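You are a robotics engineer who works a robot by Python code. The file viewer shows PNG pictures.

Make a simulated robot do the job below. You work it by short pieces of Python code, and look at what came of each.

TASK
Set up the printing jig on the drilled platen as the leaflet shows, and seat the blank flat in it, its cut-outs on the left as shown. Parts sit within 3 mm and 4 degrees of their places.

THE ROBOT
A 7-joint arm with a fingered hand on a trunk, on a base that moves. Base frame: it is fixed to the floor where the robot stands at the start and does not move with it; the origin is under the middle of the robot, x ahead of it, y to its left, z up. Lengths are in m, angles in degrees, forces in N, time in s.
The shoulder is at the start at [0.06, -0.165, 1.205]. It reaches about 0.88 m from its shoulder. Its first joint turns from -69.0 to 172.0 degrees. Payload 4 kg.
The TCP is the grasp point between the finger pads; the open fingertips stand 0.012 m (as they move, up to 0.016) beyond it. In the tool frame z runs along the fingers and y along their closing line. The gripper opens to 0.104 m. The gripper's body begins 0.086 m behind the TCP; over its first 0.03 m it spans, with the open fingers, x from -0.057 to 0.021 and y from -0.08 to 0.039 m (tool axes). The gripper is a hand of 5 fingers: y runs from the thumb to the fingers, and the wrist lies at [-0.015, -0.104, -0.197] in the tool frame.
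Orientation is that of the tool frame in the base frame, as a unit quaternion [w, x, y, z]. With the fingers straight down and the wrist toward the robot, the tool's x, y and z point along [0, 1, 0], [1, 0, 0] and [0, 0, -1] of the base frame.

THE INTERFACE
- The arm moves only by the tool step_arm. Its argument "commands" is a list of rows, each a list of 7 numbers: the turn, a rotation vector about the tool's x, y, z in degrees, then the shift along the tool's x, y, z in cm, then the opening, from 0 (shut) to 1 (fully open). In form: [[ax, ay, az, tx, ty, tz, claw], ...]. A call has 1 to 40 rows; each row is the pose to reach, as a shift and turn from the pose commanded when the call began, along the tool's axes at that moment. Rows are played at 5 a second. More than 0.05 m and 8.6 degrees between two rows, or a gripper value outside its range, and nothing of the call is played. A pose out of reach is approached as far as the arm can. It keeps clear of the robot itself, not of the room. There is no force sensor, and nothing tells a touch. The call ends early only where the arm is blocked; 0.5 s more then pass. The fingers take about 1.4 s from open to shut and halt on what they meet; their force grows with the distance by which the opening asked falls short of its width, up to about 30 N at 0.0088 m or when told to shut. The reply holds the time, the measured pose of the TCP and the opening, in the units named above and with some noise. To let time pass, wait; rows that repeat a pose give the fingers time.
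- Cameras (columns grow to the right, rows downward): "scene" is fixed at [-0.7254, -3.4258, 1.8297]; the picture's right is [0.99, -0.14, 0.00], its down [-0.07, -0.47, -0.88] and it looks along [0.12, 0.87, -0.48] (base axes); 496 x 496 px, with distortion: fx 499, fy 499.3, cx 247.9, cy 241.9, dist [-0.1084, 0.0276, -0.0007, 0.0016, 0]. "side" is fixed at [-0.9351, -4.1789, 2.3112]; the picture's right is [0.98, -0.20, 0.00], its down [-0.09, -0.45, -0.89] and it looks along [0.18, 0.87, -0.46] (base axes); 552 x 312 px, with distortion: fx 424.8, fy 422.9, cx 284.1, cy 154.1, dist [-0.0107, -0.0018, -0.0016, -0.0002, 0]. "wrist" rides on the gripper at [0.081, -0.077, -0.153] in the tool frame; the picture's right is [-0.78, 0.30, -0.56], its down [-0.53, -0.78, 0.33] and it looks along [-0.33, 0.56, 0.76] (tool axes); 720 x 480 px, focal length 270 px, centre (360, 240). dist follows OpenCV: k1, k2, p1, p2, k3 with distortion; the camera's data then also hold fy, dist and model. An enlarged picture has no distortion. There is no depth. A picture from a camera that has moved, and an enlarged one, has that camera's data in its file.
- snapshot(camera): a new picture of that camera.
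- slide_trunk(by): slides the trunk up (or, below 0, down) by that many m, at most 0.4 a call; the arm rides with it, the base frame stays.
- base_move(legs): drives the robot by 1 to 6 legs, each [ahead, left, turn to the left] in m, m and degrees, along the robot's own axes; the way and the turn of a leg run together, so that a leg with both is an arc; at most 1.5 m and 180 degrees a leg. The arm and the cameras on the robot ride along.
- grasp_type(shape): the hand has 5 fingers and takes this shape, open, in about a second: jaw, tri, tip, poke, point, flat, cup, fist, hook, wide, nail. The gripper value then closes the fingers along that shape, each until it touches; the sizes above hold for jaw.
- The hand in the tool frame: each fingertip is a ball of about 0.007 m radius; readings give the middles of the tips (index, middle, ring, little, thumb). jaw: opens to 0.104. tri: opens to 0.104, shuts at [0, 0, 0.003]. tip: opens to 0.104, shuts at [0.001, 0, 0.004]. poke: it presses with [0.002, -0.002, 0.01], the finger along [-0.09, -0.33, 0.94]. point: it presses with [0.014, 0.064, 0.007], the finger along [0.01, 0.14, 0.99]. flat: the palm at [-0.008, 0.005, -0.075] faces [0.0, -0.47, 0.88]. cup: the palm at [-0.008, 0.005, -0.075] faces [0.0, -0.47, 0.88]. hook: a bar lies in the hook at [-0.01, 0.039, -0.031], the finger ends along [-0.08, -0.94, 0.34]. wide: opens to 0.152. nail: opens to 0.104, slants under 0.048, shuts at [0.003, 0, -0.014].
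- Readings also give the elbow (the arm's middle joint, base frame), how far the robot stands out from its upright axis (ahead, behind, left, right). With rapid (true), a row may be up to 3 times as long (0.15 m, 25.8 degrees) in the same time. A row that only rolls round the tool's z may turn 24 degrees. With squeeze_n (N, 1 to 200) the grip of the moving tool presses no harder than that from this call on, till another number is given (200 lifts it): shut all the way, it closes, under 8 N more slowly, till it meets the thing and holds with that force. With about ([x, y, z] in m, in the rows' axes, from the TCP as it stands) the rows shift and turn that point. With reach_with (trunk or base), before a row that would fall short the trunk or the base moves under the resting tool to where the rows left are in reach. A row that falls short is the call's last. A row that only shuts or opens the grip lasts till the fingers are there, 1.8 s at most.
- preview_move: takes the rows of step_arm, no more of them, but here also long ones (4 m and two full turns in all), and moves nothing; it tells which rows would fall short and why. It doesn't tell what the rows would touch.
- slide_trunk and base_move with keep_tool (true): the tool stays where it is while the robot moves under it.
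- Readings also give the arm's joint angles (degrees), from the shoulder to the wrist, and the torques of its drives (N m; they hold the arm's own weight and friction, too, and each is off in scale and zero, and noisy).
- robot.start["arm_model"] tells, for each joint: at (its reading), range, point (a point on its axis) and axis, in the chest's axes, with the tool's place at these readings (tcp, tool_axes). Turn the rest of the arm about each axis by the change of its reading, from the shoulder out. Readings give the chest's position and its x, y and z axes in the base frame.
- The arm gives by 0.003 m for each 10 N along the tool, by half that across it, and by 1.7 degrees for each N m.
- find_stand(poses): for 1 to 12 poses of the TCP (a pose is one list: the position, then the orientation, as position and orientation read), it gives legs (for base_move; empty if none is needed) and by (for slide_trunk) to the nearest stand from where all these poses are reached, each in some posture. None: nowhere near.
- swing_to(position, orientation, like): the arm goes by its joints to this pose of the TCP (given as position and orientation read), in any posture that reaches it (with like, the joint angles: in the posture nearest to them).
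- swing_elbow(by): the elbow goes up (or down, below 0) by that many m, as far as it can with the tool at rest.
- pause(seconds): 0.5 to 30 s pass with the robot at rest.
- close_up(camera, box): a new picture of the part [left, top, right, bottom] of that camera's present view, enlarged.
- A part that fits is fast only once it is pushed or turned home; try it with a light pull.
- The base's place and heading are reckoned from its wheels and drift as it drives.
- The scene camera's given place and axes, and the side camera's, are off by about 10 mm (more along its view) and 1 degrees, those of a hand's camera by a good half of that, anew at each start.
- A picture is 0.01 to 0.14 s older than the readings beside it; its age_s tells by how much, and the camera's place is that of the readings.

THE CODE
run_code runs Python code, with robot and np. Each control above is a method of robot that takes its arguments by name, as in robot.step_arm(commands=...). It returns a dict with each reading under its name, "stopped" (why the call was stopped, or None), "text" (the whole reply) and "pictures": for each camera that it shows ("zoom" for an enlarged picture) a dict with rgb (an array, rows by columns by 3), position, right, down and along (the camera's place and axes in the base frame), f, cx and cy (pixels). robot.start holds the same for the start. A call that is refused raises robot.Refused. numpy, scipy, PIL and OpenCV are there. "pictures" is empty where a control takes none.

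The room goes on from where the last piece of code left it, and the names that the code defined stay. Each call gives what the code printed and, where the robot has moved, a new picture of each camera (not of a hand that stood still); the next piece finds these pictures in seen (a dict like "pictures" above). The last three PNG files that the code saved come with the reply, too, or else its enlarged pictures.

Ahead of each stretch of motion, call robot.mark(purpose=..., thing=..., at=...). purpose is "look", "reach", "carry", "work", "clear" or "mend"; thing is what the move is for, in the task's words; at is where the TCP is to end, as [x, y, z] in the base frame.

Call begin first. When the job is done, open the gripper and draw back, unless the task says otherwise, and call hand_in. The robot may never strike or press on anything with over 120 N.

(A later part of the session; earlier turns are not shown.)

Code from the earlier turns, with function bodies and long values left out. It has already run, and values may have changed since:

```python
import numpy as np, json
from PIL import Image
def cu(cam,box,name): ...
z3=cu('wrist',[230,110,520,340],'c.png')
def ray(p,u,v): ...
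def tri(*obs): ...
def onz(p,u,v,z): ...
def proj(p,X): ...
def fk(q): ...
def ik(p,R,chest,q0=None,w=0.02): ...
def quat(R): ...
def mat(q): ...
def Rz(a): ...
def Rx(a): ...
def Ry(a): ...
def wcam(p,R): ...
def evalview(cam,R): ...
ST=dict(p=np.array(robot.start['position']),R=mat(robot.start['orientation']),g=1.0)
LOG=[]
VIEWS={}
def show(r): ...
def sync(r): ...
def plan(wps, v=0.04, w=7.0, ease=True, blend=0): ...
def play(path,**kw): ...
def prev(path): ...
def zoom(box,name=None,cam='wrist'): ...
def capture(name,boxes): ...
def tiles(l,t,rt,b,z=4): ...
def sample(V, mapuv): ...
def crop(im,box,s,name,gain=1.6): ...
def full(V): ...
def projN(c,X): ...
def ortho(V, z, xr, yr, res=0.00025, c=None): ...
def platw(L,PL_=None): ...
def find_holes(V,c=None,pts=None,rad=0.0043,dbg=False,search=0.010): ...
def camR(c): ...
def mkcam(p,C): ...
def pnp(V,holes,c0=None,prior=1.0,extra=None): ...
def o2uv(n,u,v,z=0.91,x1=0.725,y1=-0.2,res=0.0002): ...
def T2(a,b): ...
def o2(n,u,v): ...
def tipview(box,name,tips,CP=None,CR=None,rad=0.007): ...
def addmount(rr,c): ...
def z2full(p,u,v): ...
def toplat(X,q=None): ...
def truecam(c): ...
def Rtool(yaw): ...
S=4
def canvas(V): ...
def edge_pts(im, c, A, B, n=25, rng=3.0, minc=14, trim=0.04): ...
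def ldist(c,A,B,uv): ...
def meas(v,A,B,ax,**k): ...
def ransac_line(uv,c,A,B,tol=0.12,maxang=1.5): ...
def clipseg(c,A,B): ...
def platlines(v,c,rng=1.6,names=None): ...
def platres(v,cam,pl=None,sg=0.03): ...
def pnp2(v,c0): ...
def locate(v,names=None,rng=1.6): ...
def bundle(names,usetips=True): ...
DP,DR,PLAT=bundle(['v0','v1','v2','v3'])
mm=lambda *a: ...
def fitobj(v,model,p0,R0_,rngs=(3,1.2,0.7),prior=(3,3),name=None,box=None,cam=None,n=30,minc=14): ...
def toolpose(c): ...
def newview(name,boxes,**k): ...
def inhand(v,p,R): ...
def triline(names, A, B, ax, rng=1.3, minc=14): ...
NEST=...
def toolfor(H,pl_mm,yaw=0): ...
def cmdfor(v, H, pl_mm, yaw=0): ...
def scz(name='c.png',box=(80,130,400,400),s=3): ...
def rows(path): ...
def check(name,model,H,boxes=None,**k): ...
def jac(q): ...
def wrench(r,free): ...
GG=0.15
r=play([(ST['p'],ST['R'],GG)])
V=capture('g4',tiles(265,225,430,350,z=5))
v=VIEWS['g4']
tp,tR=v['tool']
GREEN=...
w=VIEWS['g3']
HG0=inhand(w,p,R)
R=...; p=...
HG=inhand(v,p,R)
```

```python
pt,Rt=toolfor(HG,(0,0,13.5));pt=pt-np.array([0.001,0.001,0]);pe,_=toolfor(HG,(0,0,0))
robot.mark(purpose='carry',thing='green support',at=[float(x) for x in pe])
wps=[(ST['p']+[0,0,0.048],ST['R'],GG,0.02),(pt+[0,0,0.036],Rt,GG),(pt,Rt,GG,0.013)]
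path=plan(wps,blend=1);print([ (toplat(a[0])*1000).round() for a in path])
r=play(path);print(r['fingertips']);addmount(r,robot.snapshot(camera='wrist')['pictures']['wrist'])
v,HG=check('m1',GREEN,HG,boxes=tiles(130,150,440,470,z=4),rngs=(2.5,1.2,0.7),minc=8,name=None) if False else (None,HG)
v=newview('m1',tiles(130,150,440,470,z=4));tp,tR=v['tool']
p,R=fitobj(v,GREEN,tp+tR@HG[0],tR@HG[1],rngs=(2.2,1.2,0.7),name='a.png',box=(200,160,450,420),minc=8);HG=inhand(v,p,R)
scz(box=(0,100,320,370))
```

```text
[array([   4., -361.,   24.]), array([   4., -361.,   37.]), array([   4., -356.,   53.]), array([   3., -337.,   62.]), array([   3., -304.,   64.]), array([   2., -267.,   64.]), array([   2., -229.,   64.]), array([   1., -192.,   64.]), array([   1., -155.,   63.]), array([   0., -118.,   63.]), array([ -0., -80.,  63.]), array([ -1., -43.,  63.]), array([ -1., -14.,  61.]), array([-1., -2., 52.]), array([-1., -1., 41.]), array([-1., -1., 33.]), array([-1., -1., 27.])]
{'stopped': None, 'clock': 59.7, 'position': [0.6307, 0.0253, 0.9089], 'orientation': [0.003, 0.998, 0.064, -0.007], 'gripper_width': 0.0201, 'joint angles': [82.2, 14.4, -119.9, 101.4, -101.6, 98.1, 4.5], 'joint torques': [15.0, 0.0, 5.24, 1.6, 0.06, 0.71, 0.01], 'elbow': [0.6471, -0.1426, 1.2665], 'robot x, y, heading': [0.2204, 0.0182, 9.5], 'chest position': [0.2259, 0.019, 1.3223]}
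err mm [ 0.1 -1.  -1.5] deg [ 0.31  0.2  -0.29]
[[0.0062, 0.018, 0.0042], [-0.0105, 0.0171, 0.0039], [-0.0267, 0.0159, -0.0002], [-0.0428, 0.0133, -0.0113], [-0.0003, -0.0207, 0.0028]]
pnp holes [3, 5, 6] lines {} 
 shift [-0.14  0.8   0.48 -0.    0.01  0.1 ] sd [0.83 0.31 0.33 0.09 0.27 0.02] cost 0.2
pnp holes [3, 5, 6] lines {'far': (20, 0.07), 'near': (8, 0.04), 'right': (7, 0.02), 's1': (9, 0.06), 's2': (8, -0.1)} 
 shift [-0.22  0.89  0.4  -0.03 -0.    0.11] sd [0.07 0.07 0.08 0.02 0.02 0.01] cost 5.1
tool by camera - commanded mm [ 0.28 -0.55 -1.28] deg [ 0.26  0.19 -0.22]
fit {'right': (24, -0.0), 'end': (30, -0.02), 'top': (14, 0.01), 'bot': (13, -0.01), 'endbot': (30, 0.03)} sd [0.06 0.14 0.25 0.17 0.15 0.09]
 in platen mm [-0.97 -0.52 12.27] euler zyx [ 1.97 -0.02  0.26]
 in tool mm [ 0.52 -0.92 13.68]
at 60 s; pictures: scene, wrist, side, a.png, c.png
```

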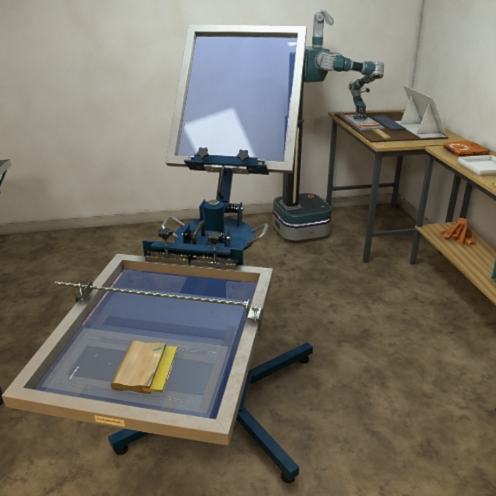

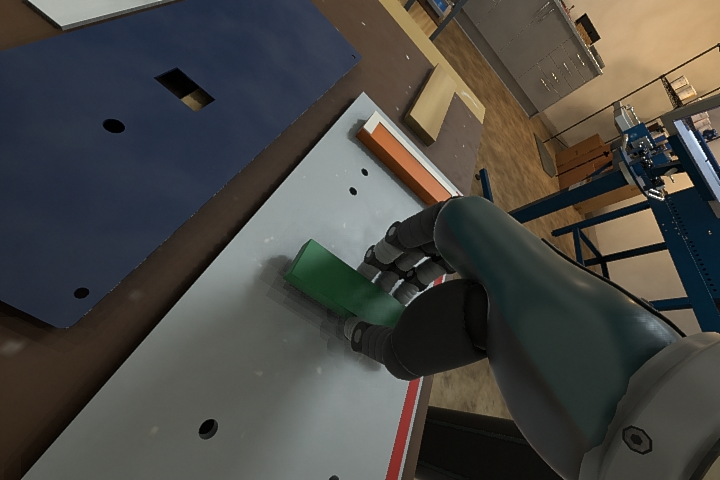

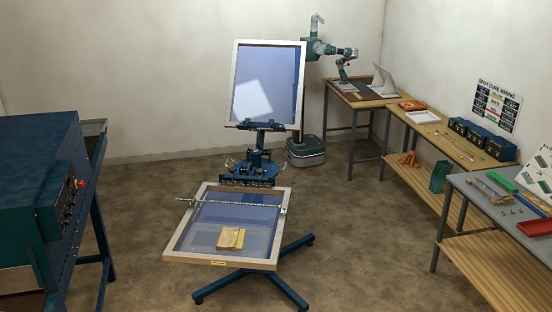

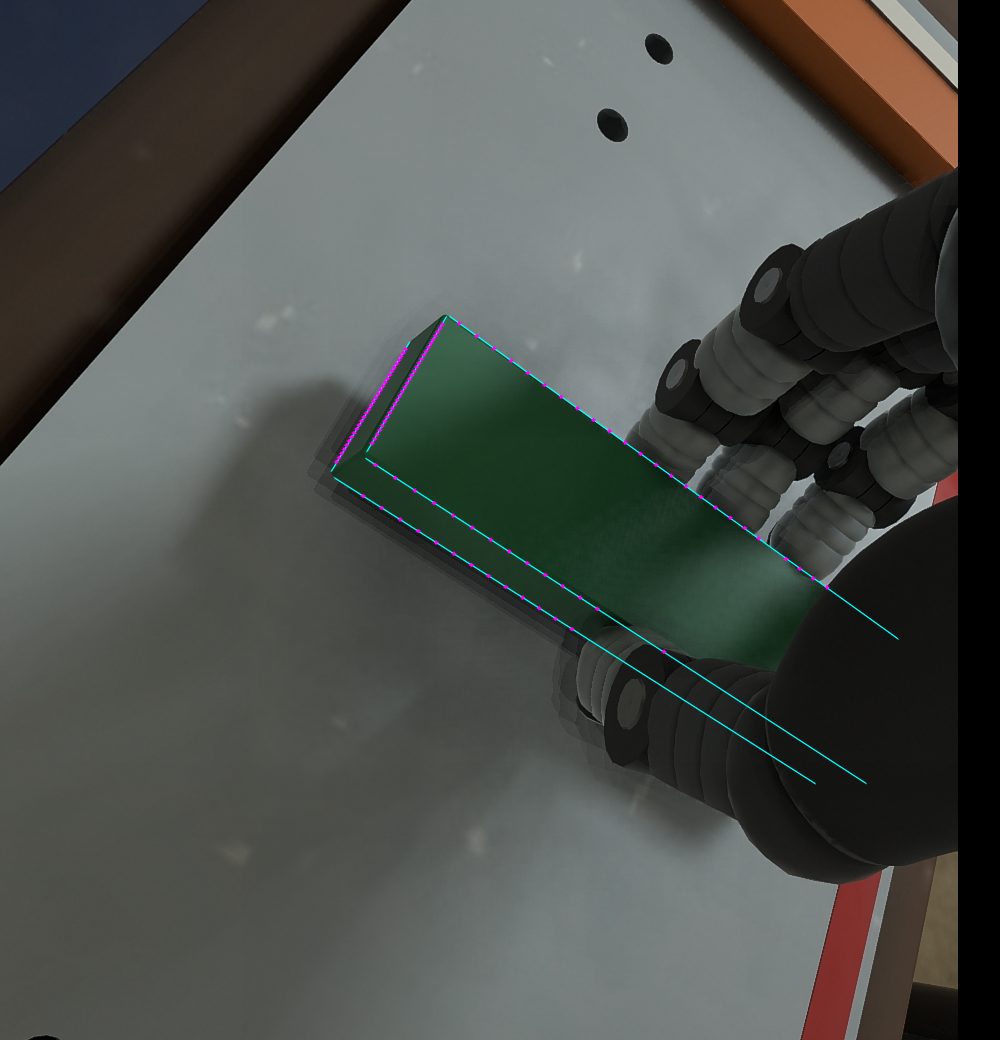

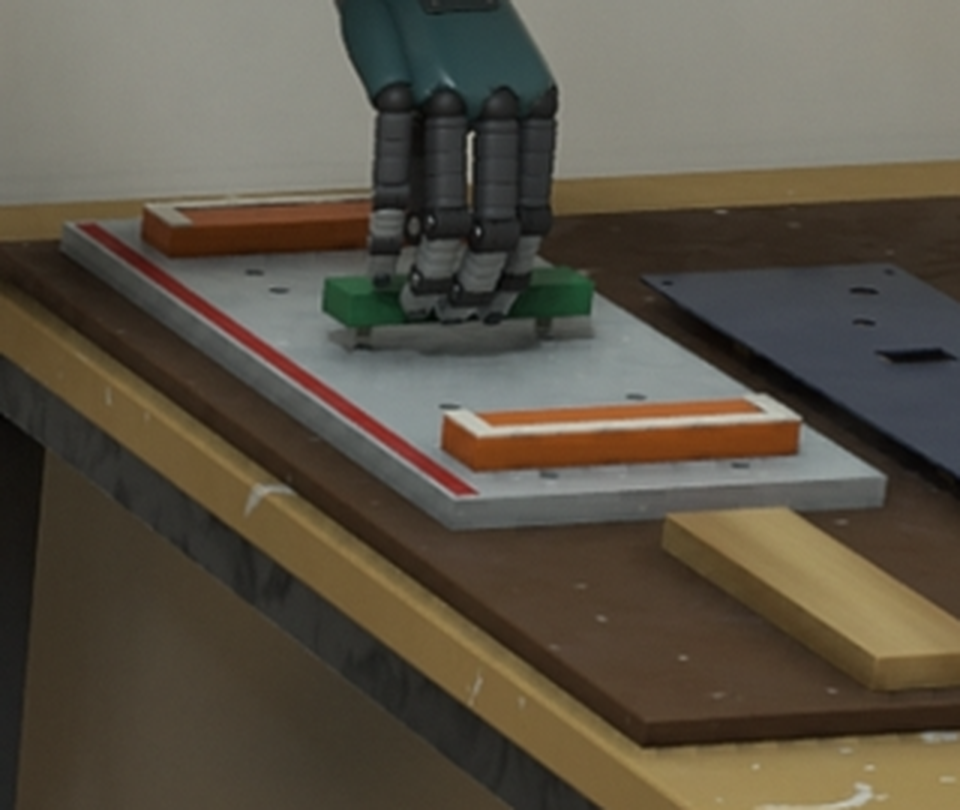

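```python
Vb=capture('m1b',tiles(0,0,370,340,z=3));VIEWS['m1b']['im']=canvas(Vb);VIEWS['m1b']['cam']=VIEWS['m1']['cam']
pt,Rt=cmdfor(v,HG,(0,0,9.8))
r=play(plan([(pt,Rt,GG)],v=0.003,ease=False))
v=newview('m2',tiles(130,150,440,470,z=4));tp,tR=v['tool']
p,R=fitobj(v,GREEN,tp+tR@HG[0],tR@HG[1],rngs=(2.2,1.2,0.7),minc=8);HG=inhand(v,p,R)
Image.fromarray(np.clip(VIEWS['m1b']['im'][0:340*S,0:370*S]*1.4,0,255).astype(np.uint8)).resize((1110,1020)).save('a.png')
```

```text
{'stopped': None, 'clock': 60.3, 'position': [0.631, 0.0258, 0.9063], 'orientation': [0.007, 0.999, 0.052, -0.004], 'gripper_width': 0.0201, 'joint angles': [81.8, 13.9, -119.8, 100.3, -101.1, 98.5, 5.5], 'joint torques': [14.97, 0.12, 5.47, 1.41, 0.12, 0.79, -0.01], 'elbow': [0.6424, -0.1408, 1.2628], 'robot x, y, heading': [0.2204, 0.0182, 9.5], 'chest position': [0.226, 0.0191, 1.3223]}
err mm [-0.5 -1.1 -1.6] deg [ 0.12 -0.17  0.3 ]
pnp holes [3, 5, 6] lines {} 
 shift [ 0.53  1.44 -0.53  0.03 -0.05  0.05] sd [0.84 0.3  0.33 0.09 0.28 0.02] cost 0.3
pnp holes [3, 5, 6] lines {'far': (21, 0.07), 'near': (8, 0.04), 'right': (7, 0.02), 's1': (10, 0.06), 's2': (8, -0.1)} 
 shift [ 0.48  1.52 -0.62  0.01 -0.05  0.06] sd [0.06 0.06 0.08 0.02 0.02 0.01] cost 5.5
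tool by camera - commanded mm [ 0.39 -0.72 -0.96] deg [ 0.01 -0.19  0.25]
fit {'right': (24, 0.0), 'end': (30, -0.02), 'top': (14, 0.01), 'bot': (14, 0.02), 'endbot': (30, 0.03)} sd [0.06 0.15 0.25 0.18 0.15 0.1 ]
 in platen mm [ 0.18 -0.25 10.12] euler zyx [ 0.48 -0.37 -0.32]
 in tool mm [ 0.52 -0.9  13.68]
at 60 s; pictures: scene, wrist, side, a.png
```

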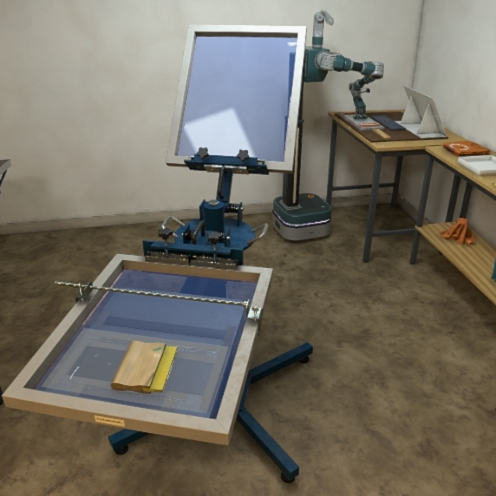

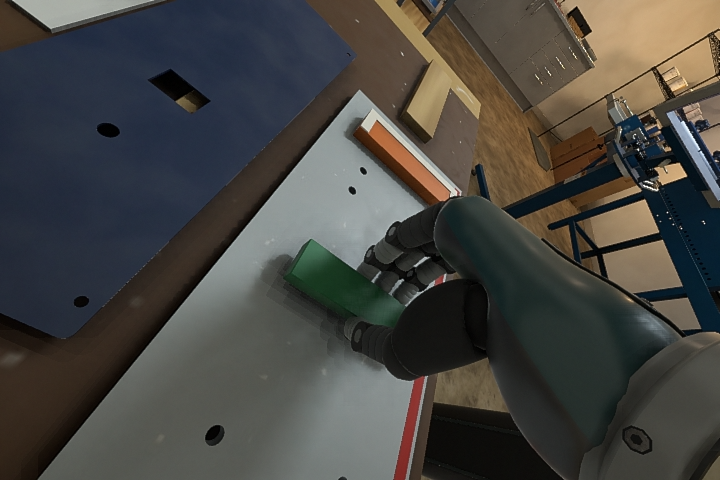

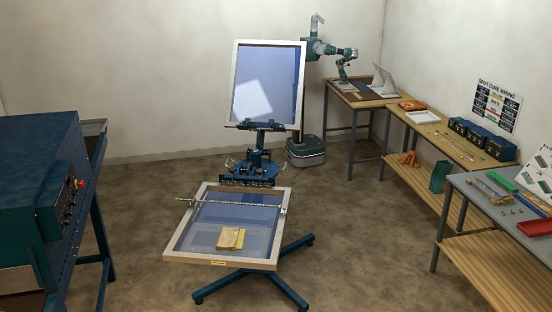

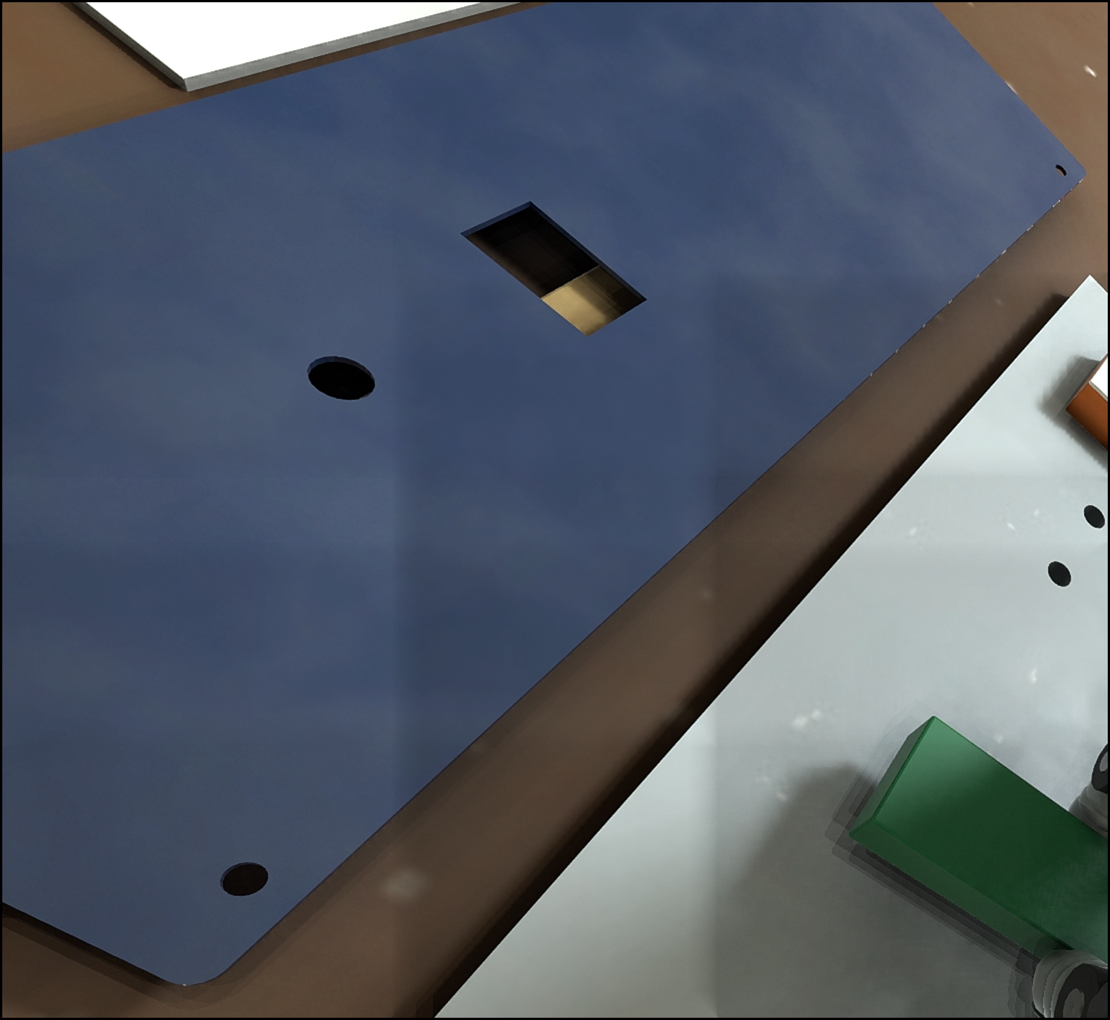

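```python
pt,Rt=cmdfor(v,HG,(0,0,0))
robot.mark(purpose='work',thing='green support',at=[float(x) for x in pt])
r=play([(pt+[0,0,dz/1000],Rt,GG) for dz in (7.5,4.5,1.5,-0.5,-2,-4,-4)]);print(r['fingertips'],wrench(r,LOG[-3:-1])[0])
FREE=LOG[-3:-1]
v=newview('m3',tiles(130,150,440,470,z=4));tp,tR=v['tool']
p,R=fitobj(v,GREEN,tp+tR@HG[0],tR@HG[1],rngs=(2.2,1.2,0.7),minc=8,name='a.png',box=(250,200,430,400));H2=inhand(v,p,R)
scz(box=(0,100,320,370))
```

```text
{'stopped': None, 'clock': 61.7, 'position': [0.6293, 0.0264, 0.8956], 'orientation': [0.007, 0.999, 0.046, -0.007], 'gripper_width': 0.0202, 'joint angles': [80.5, 13.5, -120.2, 98.4, -101.5, 97.7, 4.9], 'joint torques': [10.79, -0.82, 3.74, 0.78, 0.08, -0.73, -0.21], 'elbow': [0.6424, -0.1413, 1.2563], 'robot x, y, heading': [0.2204, 0.0182, 9.5], 'chest position': [0.2238, 0.0175, 1.3223]}
err mm [-2.1 -0.7  1.8] deg [-0.21 -0.21  0.1 ]
[[0.0062, 0.018, 0.0042], [-0.0105, 0.0171, 0.0039], [-0.0267, 0.0159, -0.0002], [-0.0428, 0.0133, -0.0113], [-0.0003, -0.0207, 0.0028]] [-0.69 -2.57 12.57  0.35 -0.18  0.04]
pnp holes [3, 5, 6] lines {} 
 shift [ 0.44 -0.13 -0.12 -0.06 -0.03  0.06] sd [0.78 0.27 0.32 0.08 0.28 0.02] cost 0.1
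pnp holes [3, 5, 6] lines {'far': (20, 0.04), 'near': (8, 0.03), 's1': (8, 0.06), 's2': (8, -0.12)} 
 shift [ 0.42  0.02 -0.26 -0.1  -0.02  0.07] sd [0.07 0.12 0.13 0.04 0.03 0.01] cost 5.2
tool by camera - commanded mm [ 0.11 -0.63  2.69] deg [-0.26 -0.16  0.22]
fit {'right': (23, 0.0), 'end': (30, -0.01), 'top': (7, 0.01), 'bot': (9, -0.0), 'endbot': (27, 0.01)} sd [0.06 0.14 0.24 0.17 0.14 0.09]
 in platen mm [-0.26 -0.05 -0.13] euler zyx [ 0.12 -0.43 -0.08]
 in tool mm [ 0.54 -0.8  13.46]
at 62 s; pictures: scene, wrist, side, a.png, c.png
```

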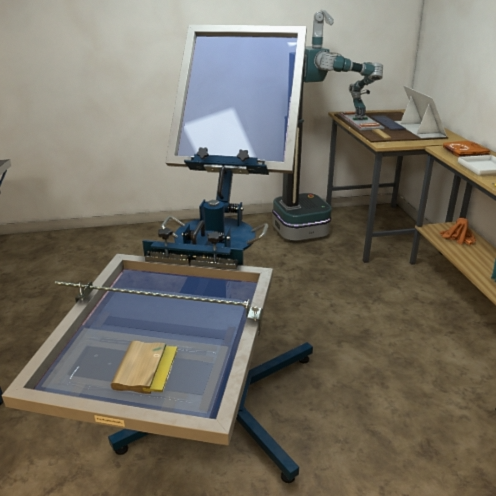

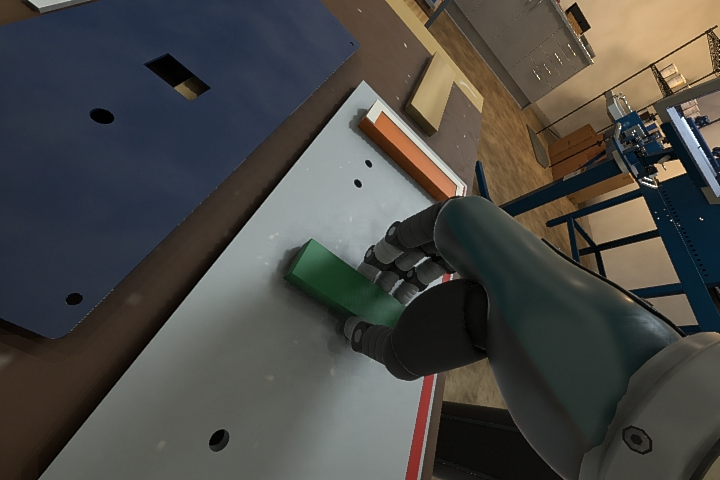

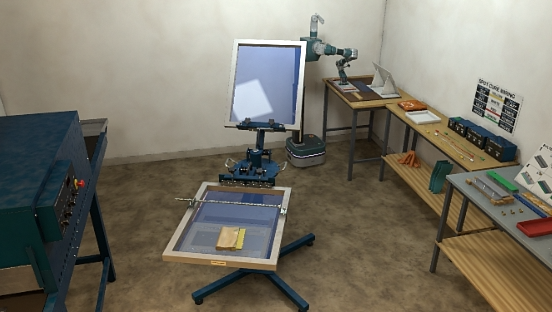

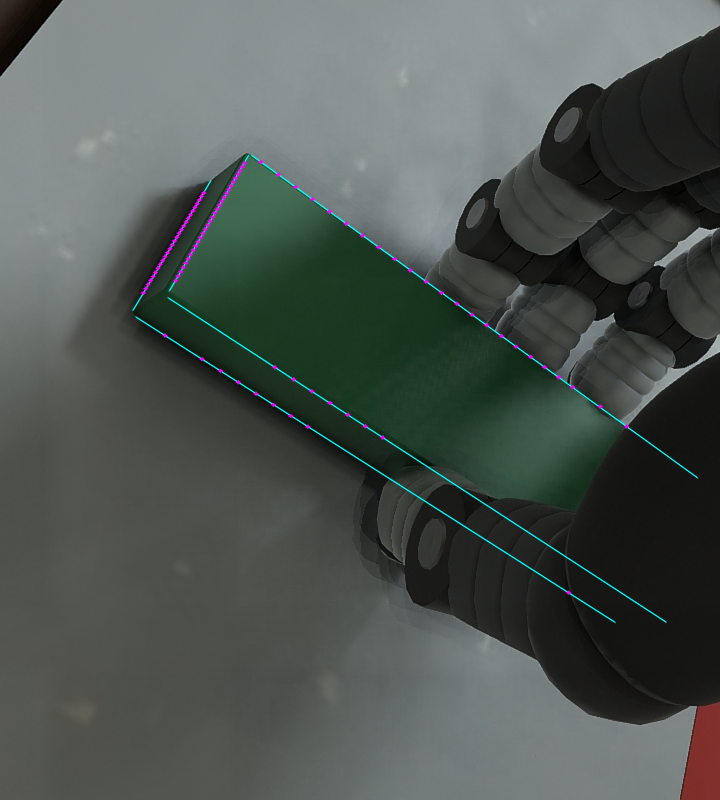

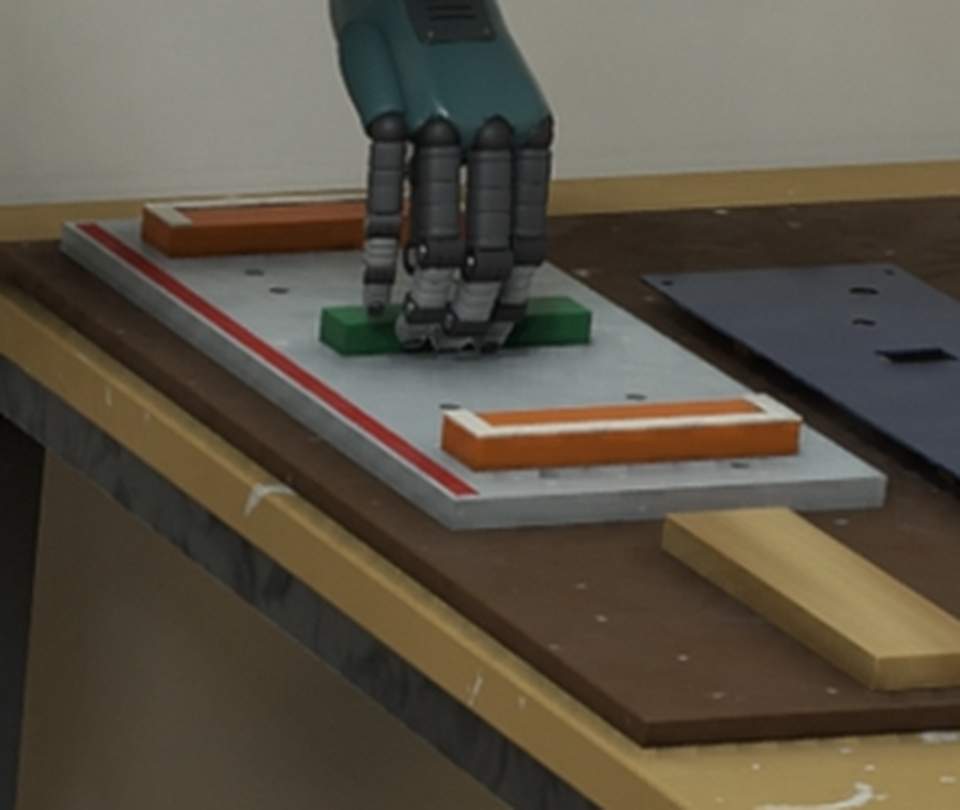

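```python
r=play([(pt+[0,0,dz/1000],Rt,GG) for dz in (-1,1.6)]);print(wrench(r,FREE)[0])
v=newview('m4',tiles(130,150,440,470,z=4));tp,tR=v['tool']
p,R=fitobj(v,GREEN,tp+tR@HG[0],tR@HG[1],rngs=(2.2,1.2,0.7),minc=8,name='a.png',box=(250,200,430,400));H2=inhand(v,p,R)
```

```text
{'stopped': None, 'clock': 62.6, 'position': [0.6314, 0.0273, 0.8978], 'orientation': [0.006, 0.999, 0.046, -0.01], 'gripper_width': 0.0202, 'joint angles': [80.7, 13.6, -120.0, 98.8, -101.2, 97.8, 5.0], 'joint torques': [15.06, -0.32, 5.54, 1.41, 0.13, 0.67, 0.03], 'elbow': [0.6401, -0.1394, 1.2607], 'robot x, y, heading': [0.2204, 0.0182, 9.5], 'chest position': [0.2242, 0.017, 1.3232]}
err mm [-0.   0.2 -1.6] deg [-0.11  0.14  0.09]
[-0.04 -0.9  -0.01  0.1  -0.03  0.08]
pnp holes [3, 5, 6] lines {} 
 shift [ 0.33  0.59  0.32 -0.06 -0.02 -0.03] sd [0.78 0.27 0.32 0.08 0.28 0.02] cost 0.1
pnp holes [3, 5, 6] lines {'far': (18, 0.04), 'near': (8, 0.03), 's1': (8, 0.06), 's2': (8, -0.11)} 
 shift [ 0.48  0.74  0.13 -0.11  0.05 -0.02] sd [0.07 0.12 0.13 0.04 0.03 0.01] cost 5.0
tool by camera - commanded mm [ 0.48 -0.23 -1.65] deg [-0.21  0.02  0.25]
fit {'right': (22, 0.01), 'end': (30, -0.02), 'top': (11, 0.0), 'bot': (14, 0.0), 'endbot': (28, 0.01)} sd [0.06 0.14 0.24 0.17 0.15 0.1 ]
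 in platen mm [0.09 0.32 0.91] euler zyx [ 0.25  0.51 -0.57]
 in tool mm [ 0.55 -0.78 13.69]
at 63 s; pictures: scene, wrist, side, a.png
```

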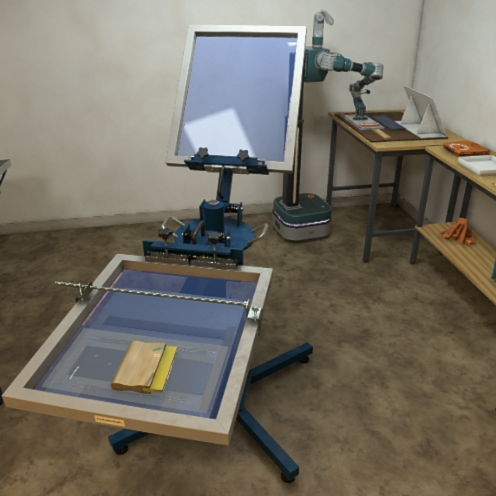

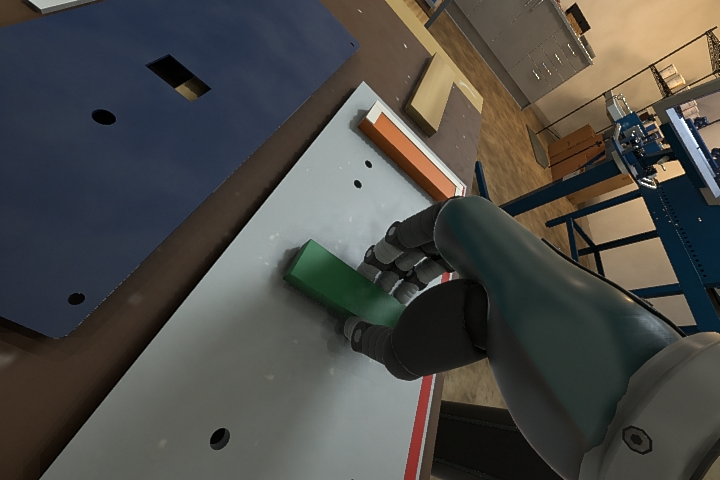

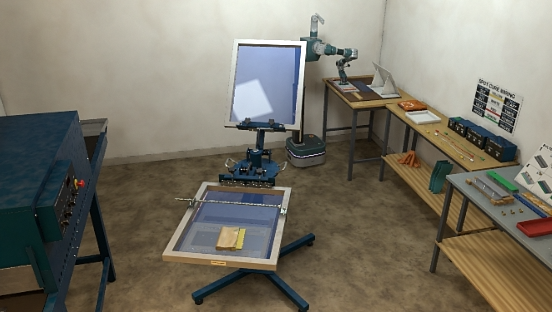

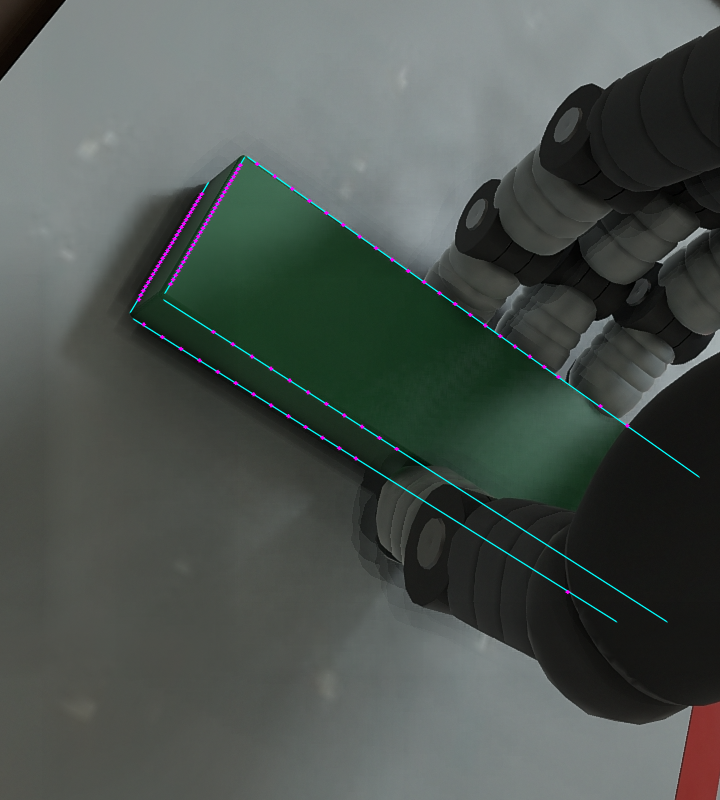

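```python
robot.mark(purpose='carry',thing='green support',at=[float(x) for x in pt])
r=play([(pt+[0,0,-0.0006],Rt,GG)])
robot.mark(purpose='clear',thing='green support',at=[float(x) for x in pt+[0,0,0.045]])
r=play([(pt+[0,0,0.0],Rt,0.45)])
v=newview('m5',tiles(130,80,480,470,z=4))
p,R=fitobj(v,GREEN,platw(mm(0,0,0)),Rz(PLAT[3]),rngs=(2.2,1.2,0.7),minc=8)
p,R=fitobj(v,NEST,platw(mm(0,-172,0)),Rz(PLAT[3]),rngs=(1.5,1.0,0.6))
ims=[]
for nm in ('v1','m1b'):
    w=VIEWS[nm];c=w['cam'];res=0.00025
    Y,X=np.meshgrid(np.arange(0.095,-0.285,-res),np.arange(0.30,0.105,-res));P=platw(np.stack([X,Y,np.full_like(X,0.0016)],-1))
    ims.append(np.clip(sample(w['tiles'],projN(c,P))*1.5,0,255).astype(np.uint8))
Image.fromarray(ims[0]).save('a.png');Image.fromarray(ims[1]).save('b.png')
```

```text
{'stopped': None, 'clock': 63.1, 'position': [0.6311, 0.0266, 0.8969], 'orientation': [0.007, 0.999, 0.047, -0.008], 'gripper_width': 0.0202, 'joint angles': [80.6, 13.6, -120.1, 98.8, -101.4, 97.7, 5.1], 'joint torques': [14.31, -0.6, 4.79, 1.92, 0.24, 0.65, 0.0], 'elbow': [0.6401, -0.1394, 1.2607], 'robot x, y, heading': [0.2204, 0.0182, 9.6], 'chest position': [0.2243, 0.0173, 1.3233]}
err mm [-0.3 -0.5 -0.3] deg [-0.21 -0.1   0.21]
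{'stopped': None, 'clock': 64.8, 'position': [0.6312, 0.0271, 0.897], 'orientation': [0.006, 0.999, 0.047, -0.009], 'gripper_width': 0.0479, 'joint angles': [80.6, 13.6, -120.1, 98.7, -101.3, 97.6, 4.9], 'joint torques': [14.3, 0.08, 4.92, 1.49, 0.06, 0.65, 0.02], 'elbow': [0.6401, -0.1394, 1.2607], 'robot x, y, heading': [0.2203, 0.0182, 9.5], 'chest position': [0.2239, 0.0173, 1.3233]}
err mm [-0.2 -0.  -0.8] deg [-0.1   0.02  0.21]
pnp holes [3, 5, 6] lines {} 
 shift [ 0.46 -0.37 -0.21 -0.02 -0.03  0.04] sd [0.79 0.27 0.32 0.08 0.28 0.02] cost 0.1
pnp holes [3, 5, 6] lines {'far': (36, 0.07), 'near': (10, 0.04), 'right': (39, 0.0), 's1': (8, 0.03), 's2': (9, -0.1)} 
 shift [ 0.53 -0.4  -0.2  -0.01 -0.01  0.04] sd [0.05 0.06 0.07 0.02 0.02 0.01] cost 5.4
tool by camera - commanded mm [ 0.07 -0.07 -0.98] deg [-0.1  -0.01  0.24]
fit {'right': (16, -0.02), 'end': (30, -0.1), 'top': (16, 0.01), 'bot': (20, -0.0), 'endbot': (28, 0.08)} sd [0.08 0.17 0.34 0.19 0.17 0.09]
 in platen mm [-0.27  0.92  0.51] euler zyx [-0.11 -0.03  4.05]
fit {'outer': (30, 0.04), 'end': (8, -0.03), 'inner': (30, -0.06), 'endin': (8, 0.02), 'endopen': (8, 0.05), 'bot': (25, -0.01)} sd [0.11 0.84 0.48 0.23 0.19 0.3 ]
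 in platen mm [  -0.4  -174.36   -1.27] euler zyx [-0.06  0.02  0.17]
at 65 s; pictures: scene, wrist, side, a.png, b.png
```

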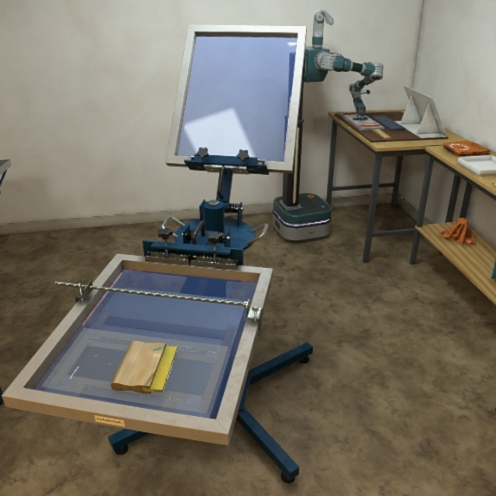

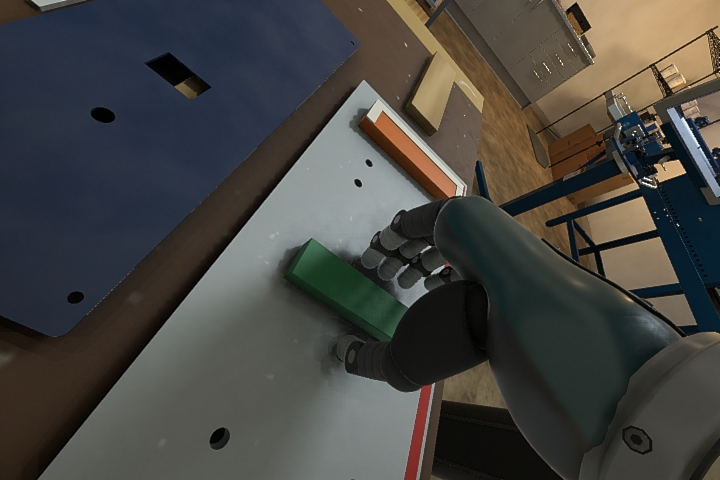

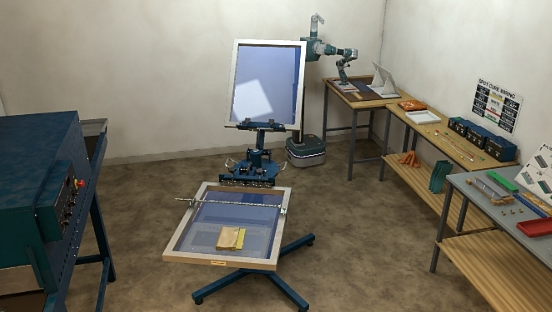

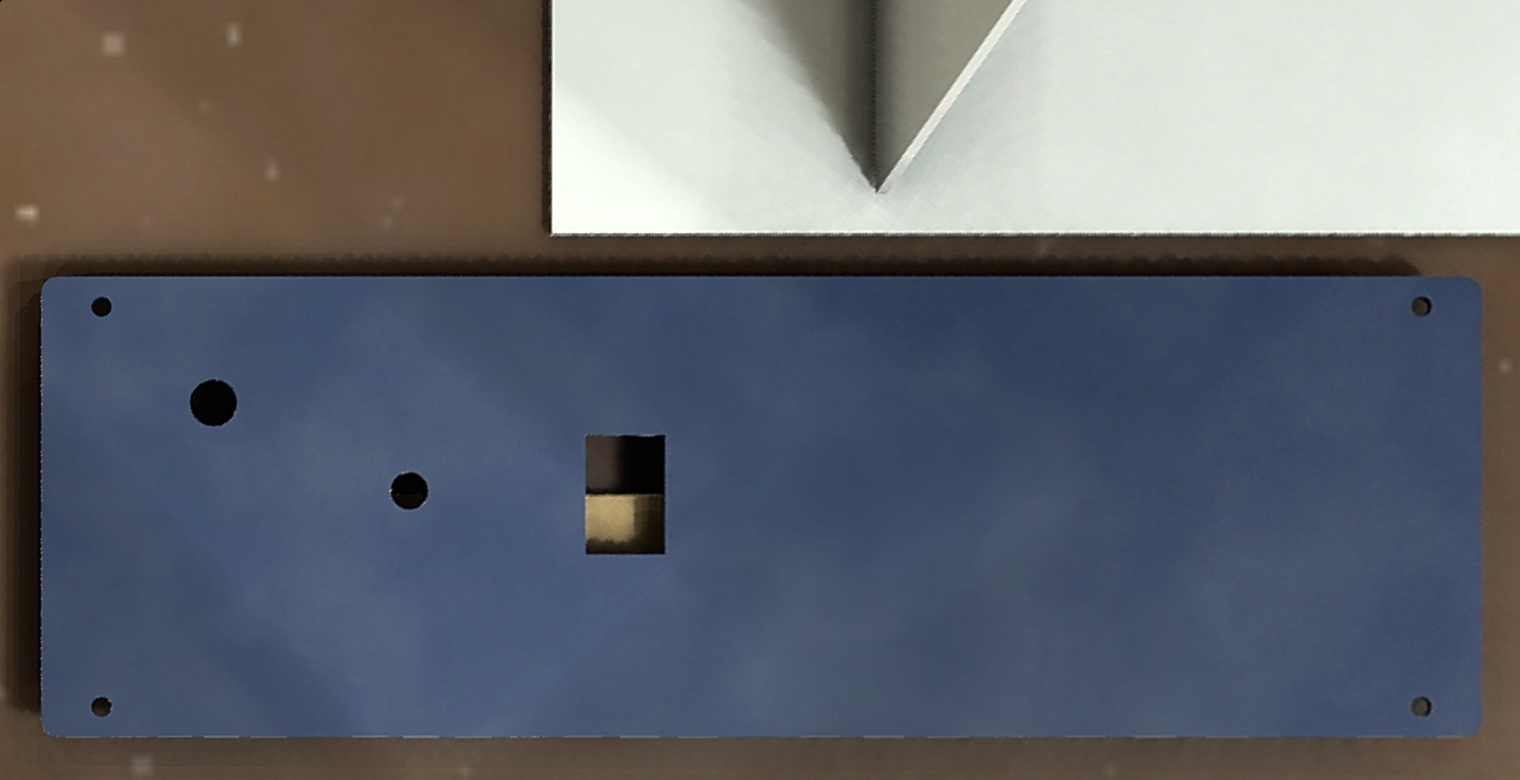

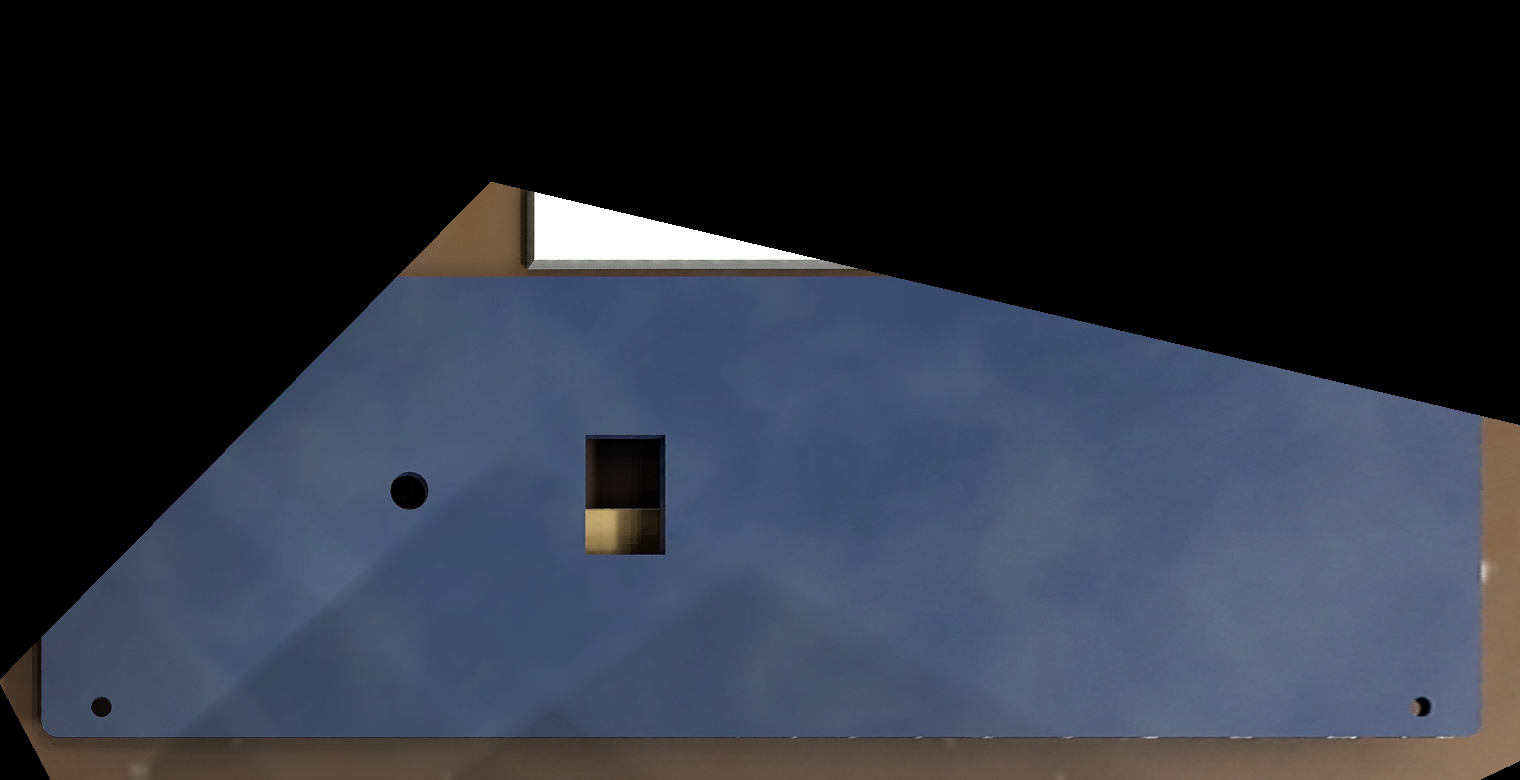

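```python
c1=VIEWS['v1']['cam']
s0=dict(z3);o=PLAT[:3]
# strut tip and top, from the start view and the overview
A0t=dict(c1)
v0=VIEWS['v0'];c0=pnp(v0['tiles'],v0['holes'],truecam(full(v0['tiles'])),prior=0.2)
for nm,a,b in [('tip',(241,166),z2full(z3,424,194)),('top',(221,63),z2full(z3,533,99))]:
    X,e=tri((c1,*a),(c0,*b));print(nm,(toplat(X)*1000).round(),e)
hv=platw(mm(135,-85,72))
path=plan([(ST['p']+[0,0,0.04],ST['R'],0.45,0.02),(hv,Rtool(0),1.0)],w=7.8,blend=1)
test=[(hv,Rtool(0),1),(platw(mm(173,-90,0)),Rtool(0),1),(platw(mm(173,-90,45)),Rtool(0),1),(platw(mm(0,5,50)),Rtool(0),1),(platw(mm(0,5,10)),Rtool(0),1)]
prev(path[::3]+test)
robot.mark(purpose='reach',thing='blank',at=[float(x) for x in platw(mm(173,-90,5))])
r=play(path)
r=robot.grasp_type(shape='wide');show(r);print(r['fingertips']);LOG.append(r)
```

```text
pnp n 18 shift [ 0.98  1.56 -0.12 -0.03 -0.01  0.01] sd [0.72 0.6  0.63 0.05 0.07 0.03] rms px 0.015
tip [ 258. -129.   -9.] [0.0001, 0.0001]
top [ 314. -131.  194.] [0.0009, 0.0009]
every row is in reach
fingertips at the last pose, as now bent (base frame): [[0.663, 0.039, 0.888], [0.662, 0.022, 0.888], [0.663, 0.005, 0.892], [0.667, -0.009, 0.904], [0.599, 0.031, 0.889]]
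{'stopped': None, 'clock': 68.5, 'position': [0.77, -0.0522, 0.9538], 'orientation': [-0.001, 0.693, 0.721, -0.002], 'gripper_width': 0.0978, 'joint angles': [93.8, 47.2, -127.1, 112.7, -146.4, 56.4, -79.3], 'joint torques': [13.02, -0.63, 6.19, 0.53, -0.71, 0.05, 0.06], 'elbow': [0.5882, -0.3288, 1.3271], 'robot x, y, heading': [0.2204, 0.0182, 9.5], 'chest position': [0.2256, 0.016, 1.3247]}
err mm [ 0.   0.8 -1.4] deg [-0.09  0.24  0.24]
{'stopped': None, 'clock': 69.5, 'position': [0.7699, -0.0521, 0.9538], 'orientation': [-0.001, 0.693, 0.721, -0.001], 'gripper_width': 0.1503, 'joint angles': [93.8, 47.2, -127.0, 112.8, -146.5, 56.5, -79.1], 'joint torques': [13.39, -0.57, 5.97, 0.6, -0.65, 0.13, 0.02], 'elbow': [0.5898, -0.3266, 1.3272], 'robot x, y, heading': [0.2204, 0.0182, 9.5], 'chest position': [0.2256, 0.016, 1.3247]}
[[0.0062, 0.0821, -0.0139], [-0.0106, 0.0807, -0.0107], [-0.028, 0.0821, -0.0149], [-0.0441, 0.0726, -0.0328], [0.0002, -0.0828, -0.0142]]
at 70 s; pictures: scene, wrist, side
```

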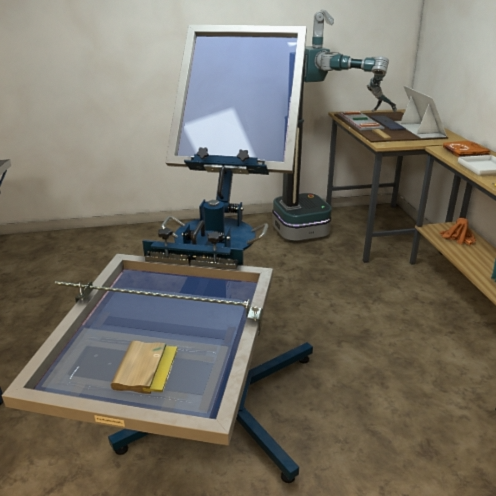

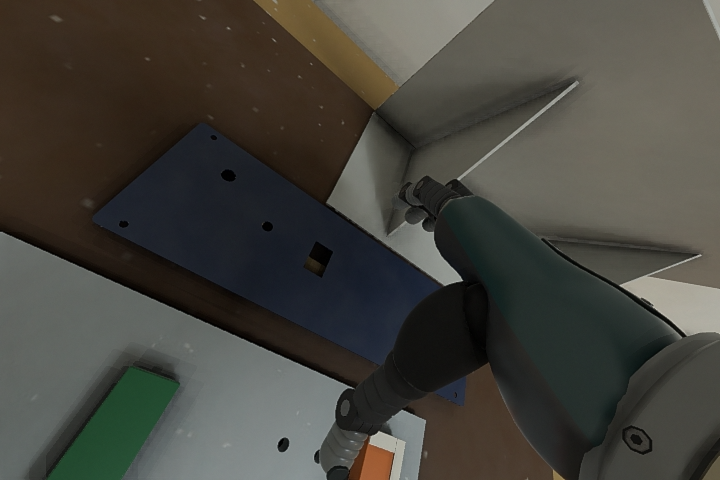

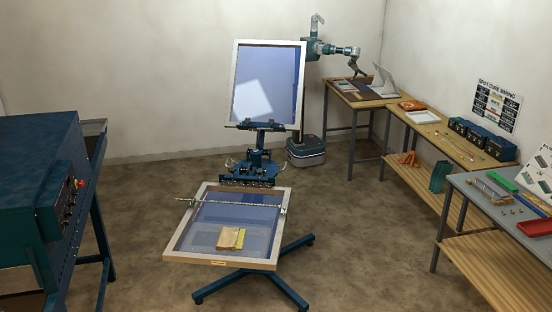

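```python
addmount(r,seen['wrist'])
v=newview('w0',tiles(0,110,480,480,z=3))
p,R=fitobj(v,{k:GREEN[k] for k in ('right','end','bot')}|{'l':(mm(-53,13.8,13.7),mm(53,13.8,13.7))},platw(mm(0,0,0)),Rz(PLAT[3]),rngs=(1.5,1.0,0.7),minc=8,name='a.png',box=(20,340,220,480))
PW=platw(mm(173.3,-89,26))
path=plan([(PW+[-0.003,0,0.014],Rtool(0),0.82,0.025),(PW,Rtool(0),0.82,0.012)],blend=1)
r=play(path);print(r['fingertips'])
q,_=zoom([350,70,420,140],None,'scene');Image.fromarray(q['rgb']).resize((992,992),Image.LANCZOS).save('c.png')
```

```text
pnp holes [5] lines {} 
 shift [ 0.45 -0.16  0.03 -0.01 -0.04  0.02] sd [1.09 1.26 1.88 0.26 0.27 0.29] cost 0.0
pnp holes [5] lines {'far': (12, -0.0), 'right': (40, -0.0)} 
 shift [ 0.48  1.12  1.92 -0.11 -0.04  0.11] sd [0.73 0.19 0.25 0.05 0.19 0.02] cost 0.8
tool by camera - commanded mm [-0.77  0.63 -1.8 ] deg [0.05 0.21 0.14]
fit {'right': (30, 0.0), 'end': (30, 0.0), 'bot': (29, -0.0), 'l': (30, 0.0)} sd [0.22 0.04 0.51 0.13 0.87 0.05]
 in platen mm [0.28 0.83 2.54] euler zyx [-0.12  0.36  2.91]
{'stopped': None, 'clock': 71.2, 'position': [0.8098, -0.0544, 0.9086], 'orientation': [-0.001, 0.693, 0.721, -0.001], 'gripper_width': 0.1235, 'joint angles': [87.8, 42.7, -126.4, 100.2, -147.6, 49.3, -80.1], 'joint torques': [14.64, 0.71, 5.83, 0.76, -0.63, 0.18, 0.06], 'elbow': [0.6034, -0.3062, 1.3021], 'robot x, y, heading': [0.2204, 0.0182, 9.5], 'chest position': [0.2259, 0.0161, 1.3247]}
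err mm [ 1.4  1.2 -0.6] deg [-0.    0.16  0.24]
[[0.0062, 0.0682, -0.0028], [-0.0106, 0.0688, -0.0021], [-0.0264, 0.0694, -0.0058], [-0.0443, 0.066, -0.027], [0.0, -0.069, -0.0044]]
at 71 s; pictures: scene, wrist, side, a.png, c.png
```

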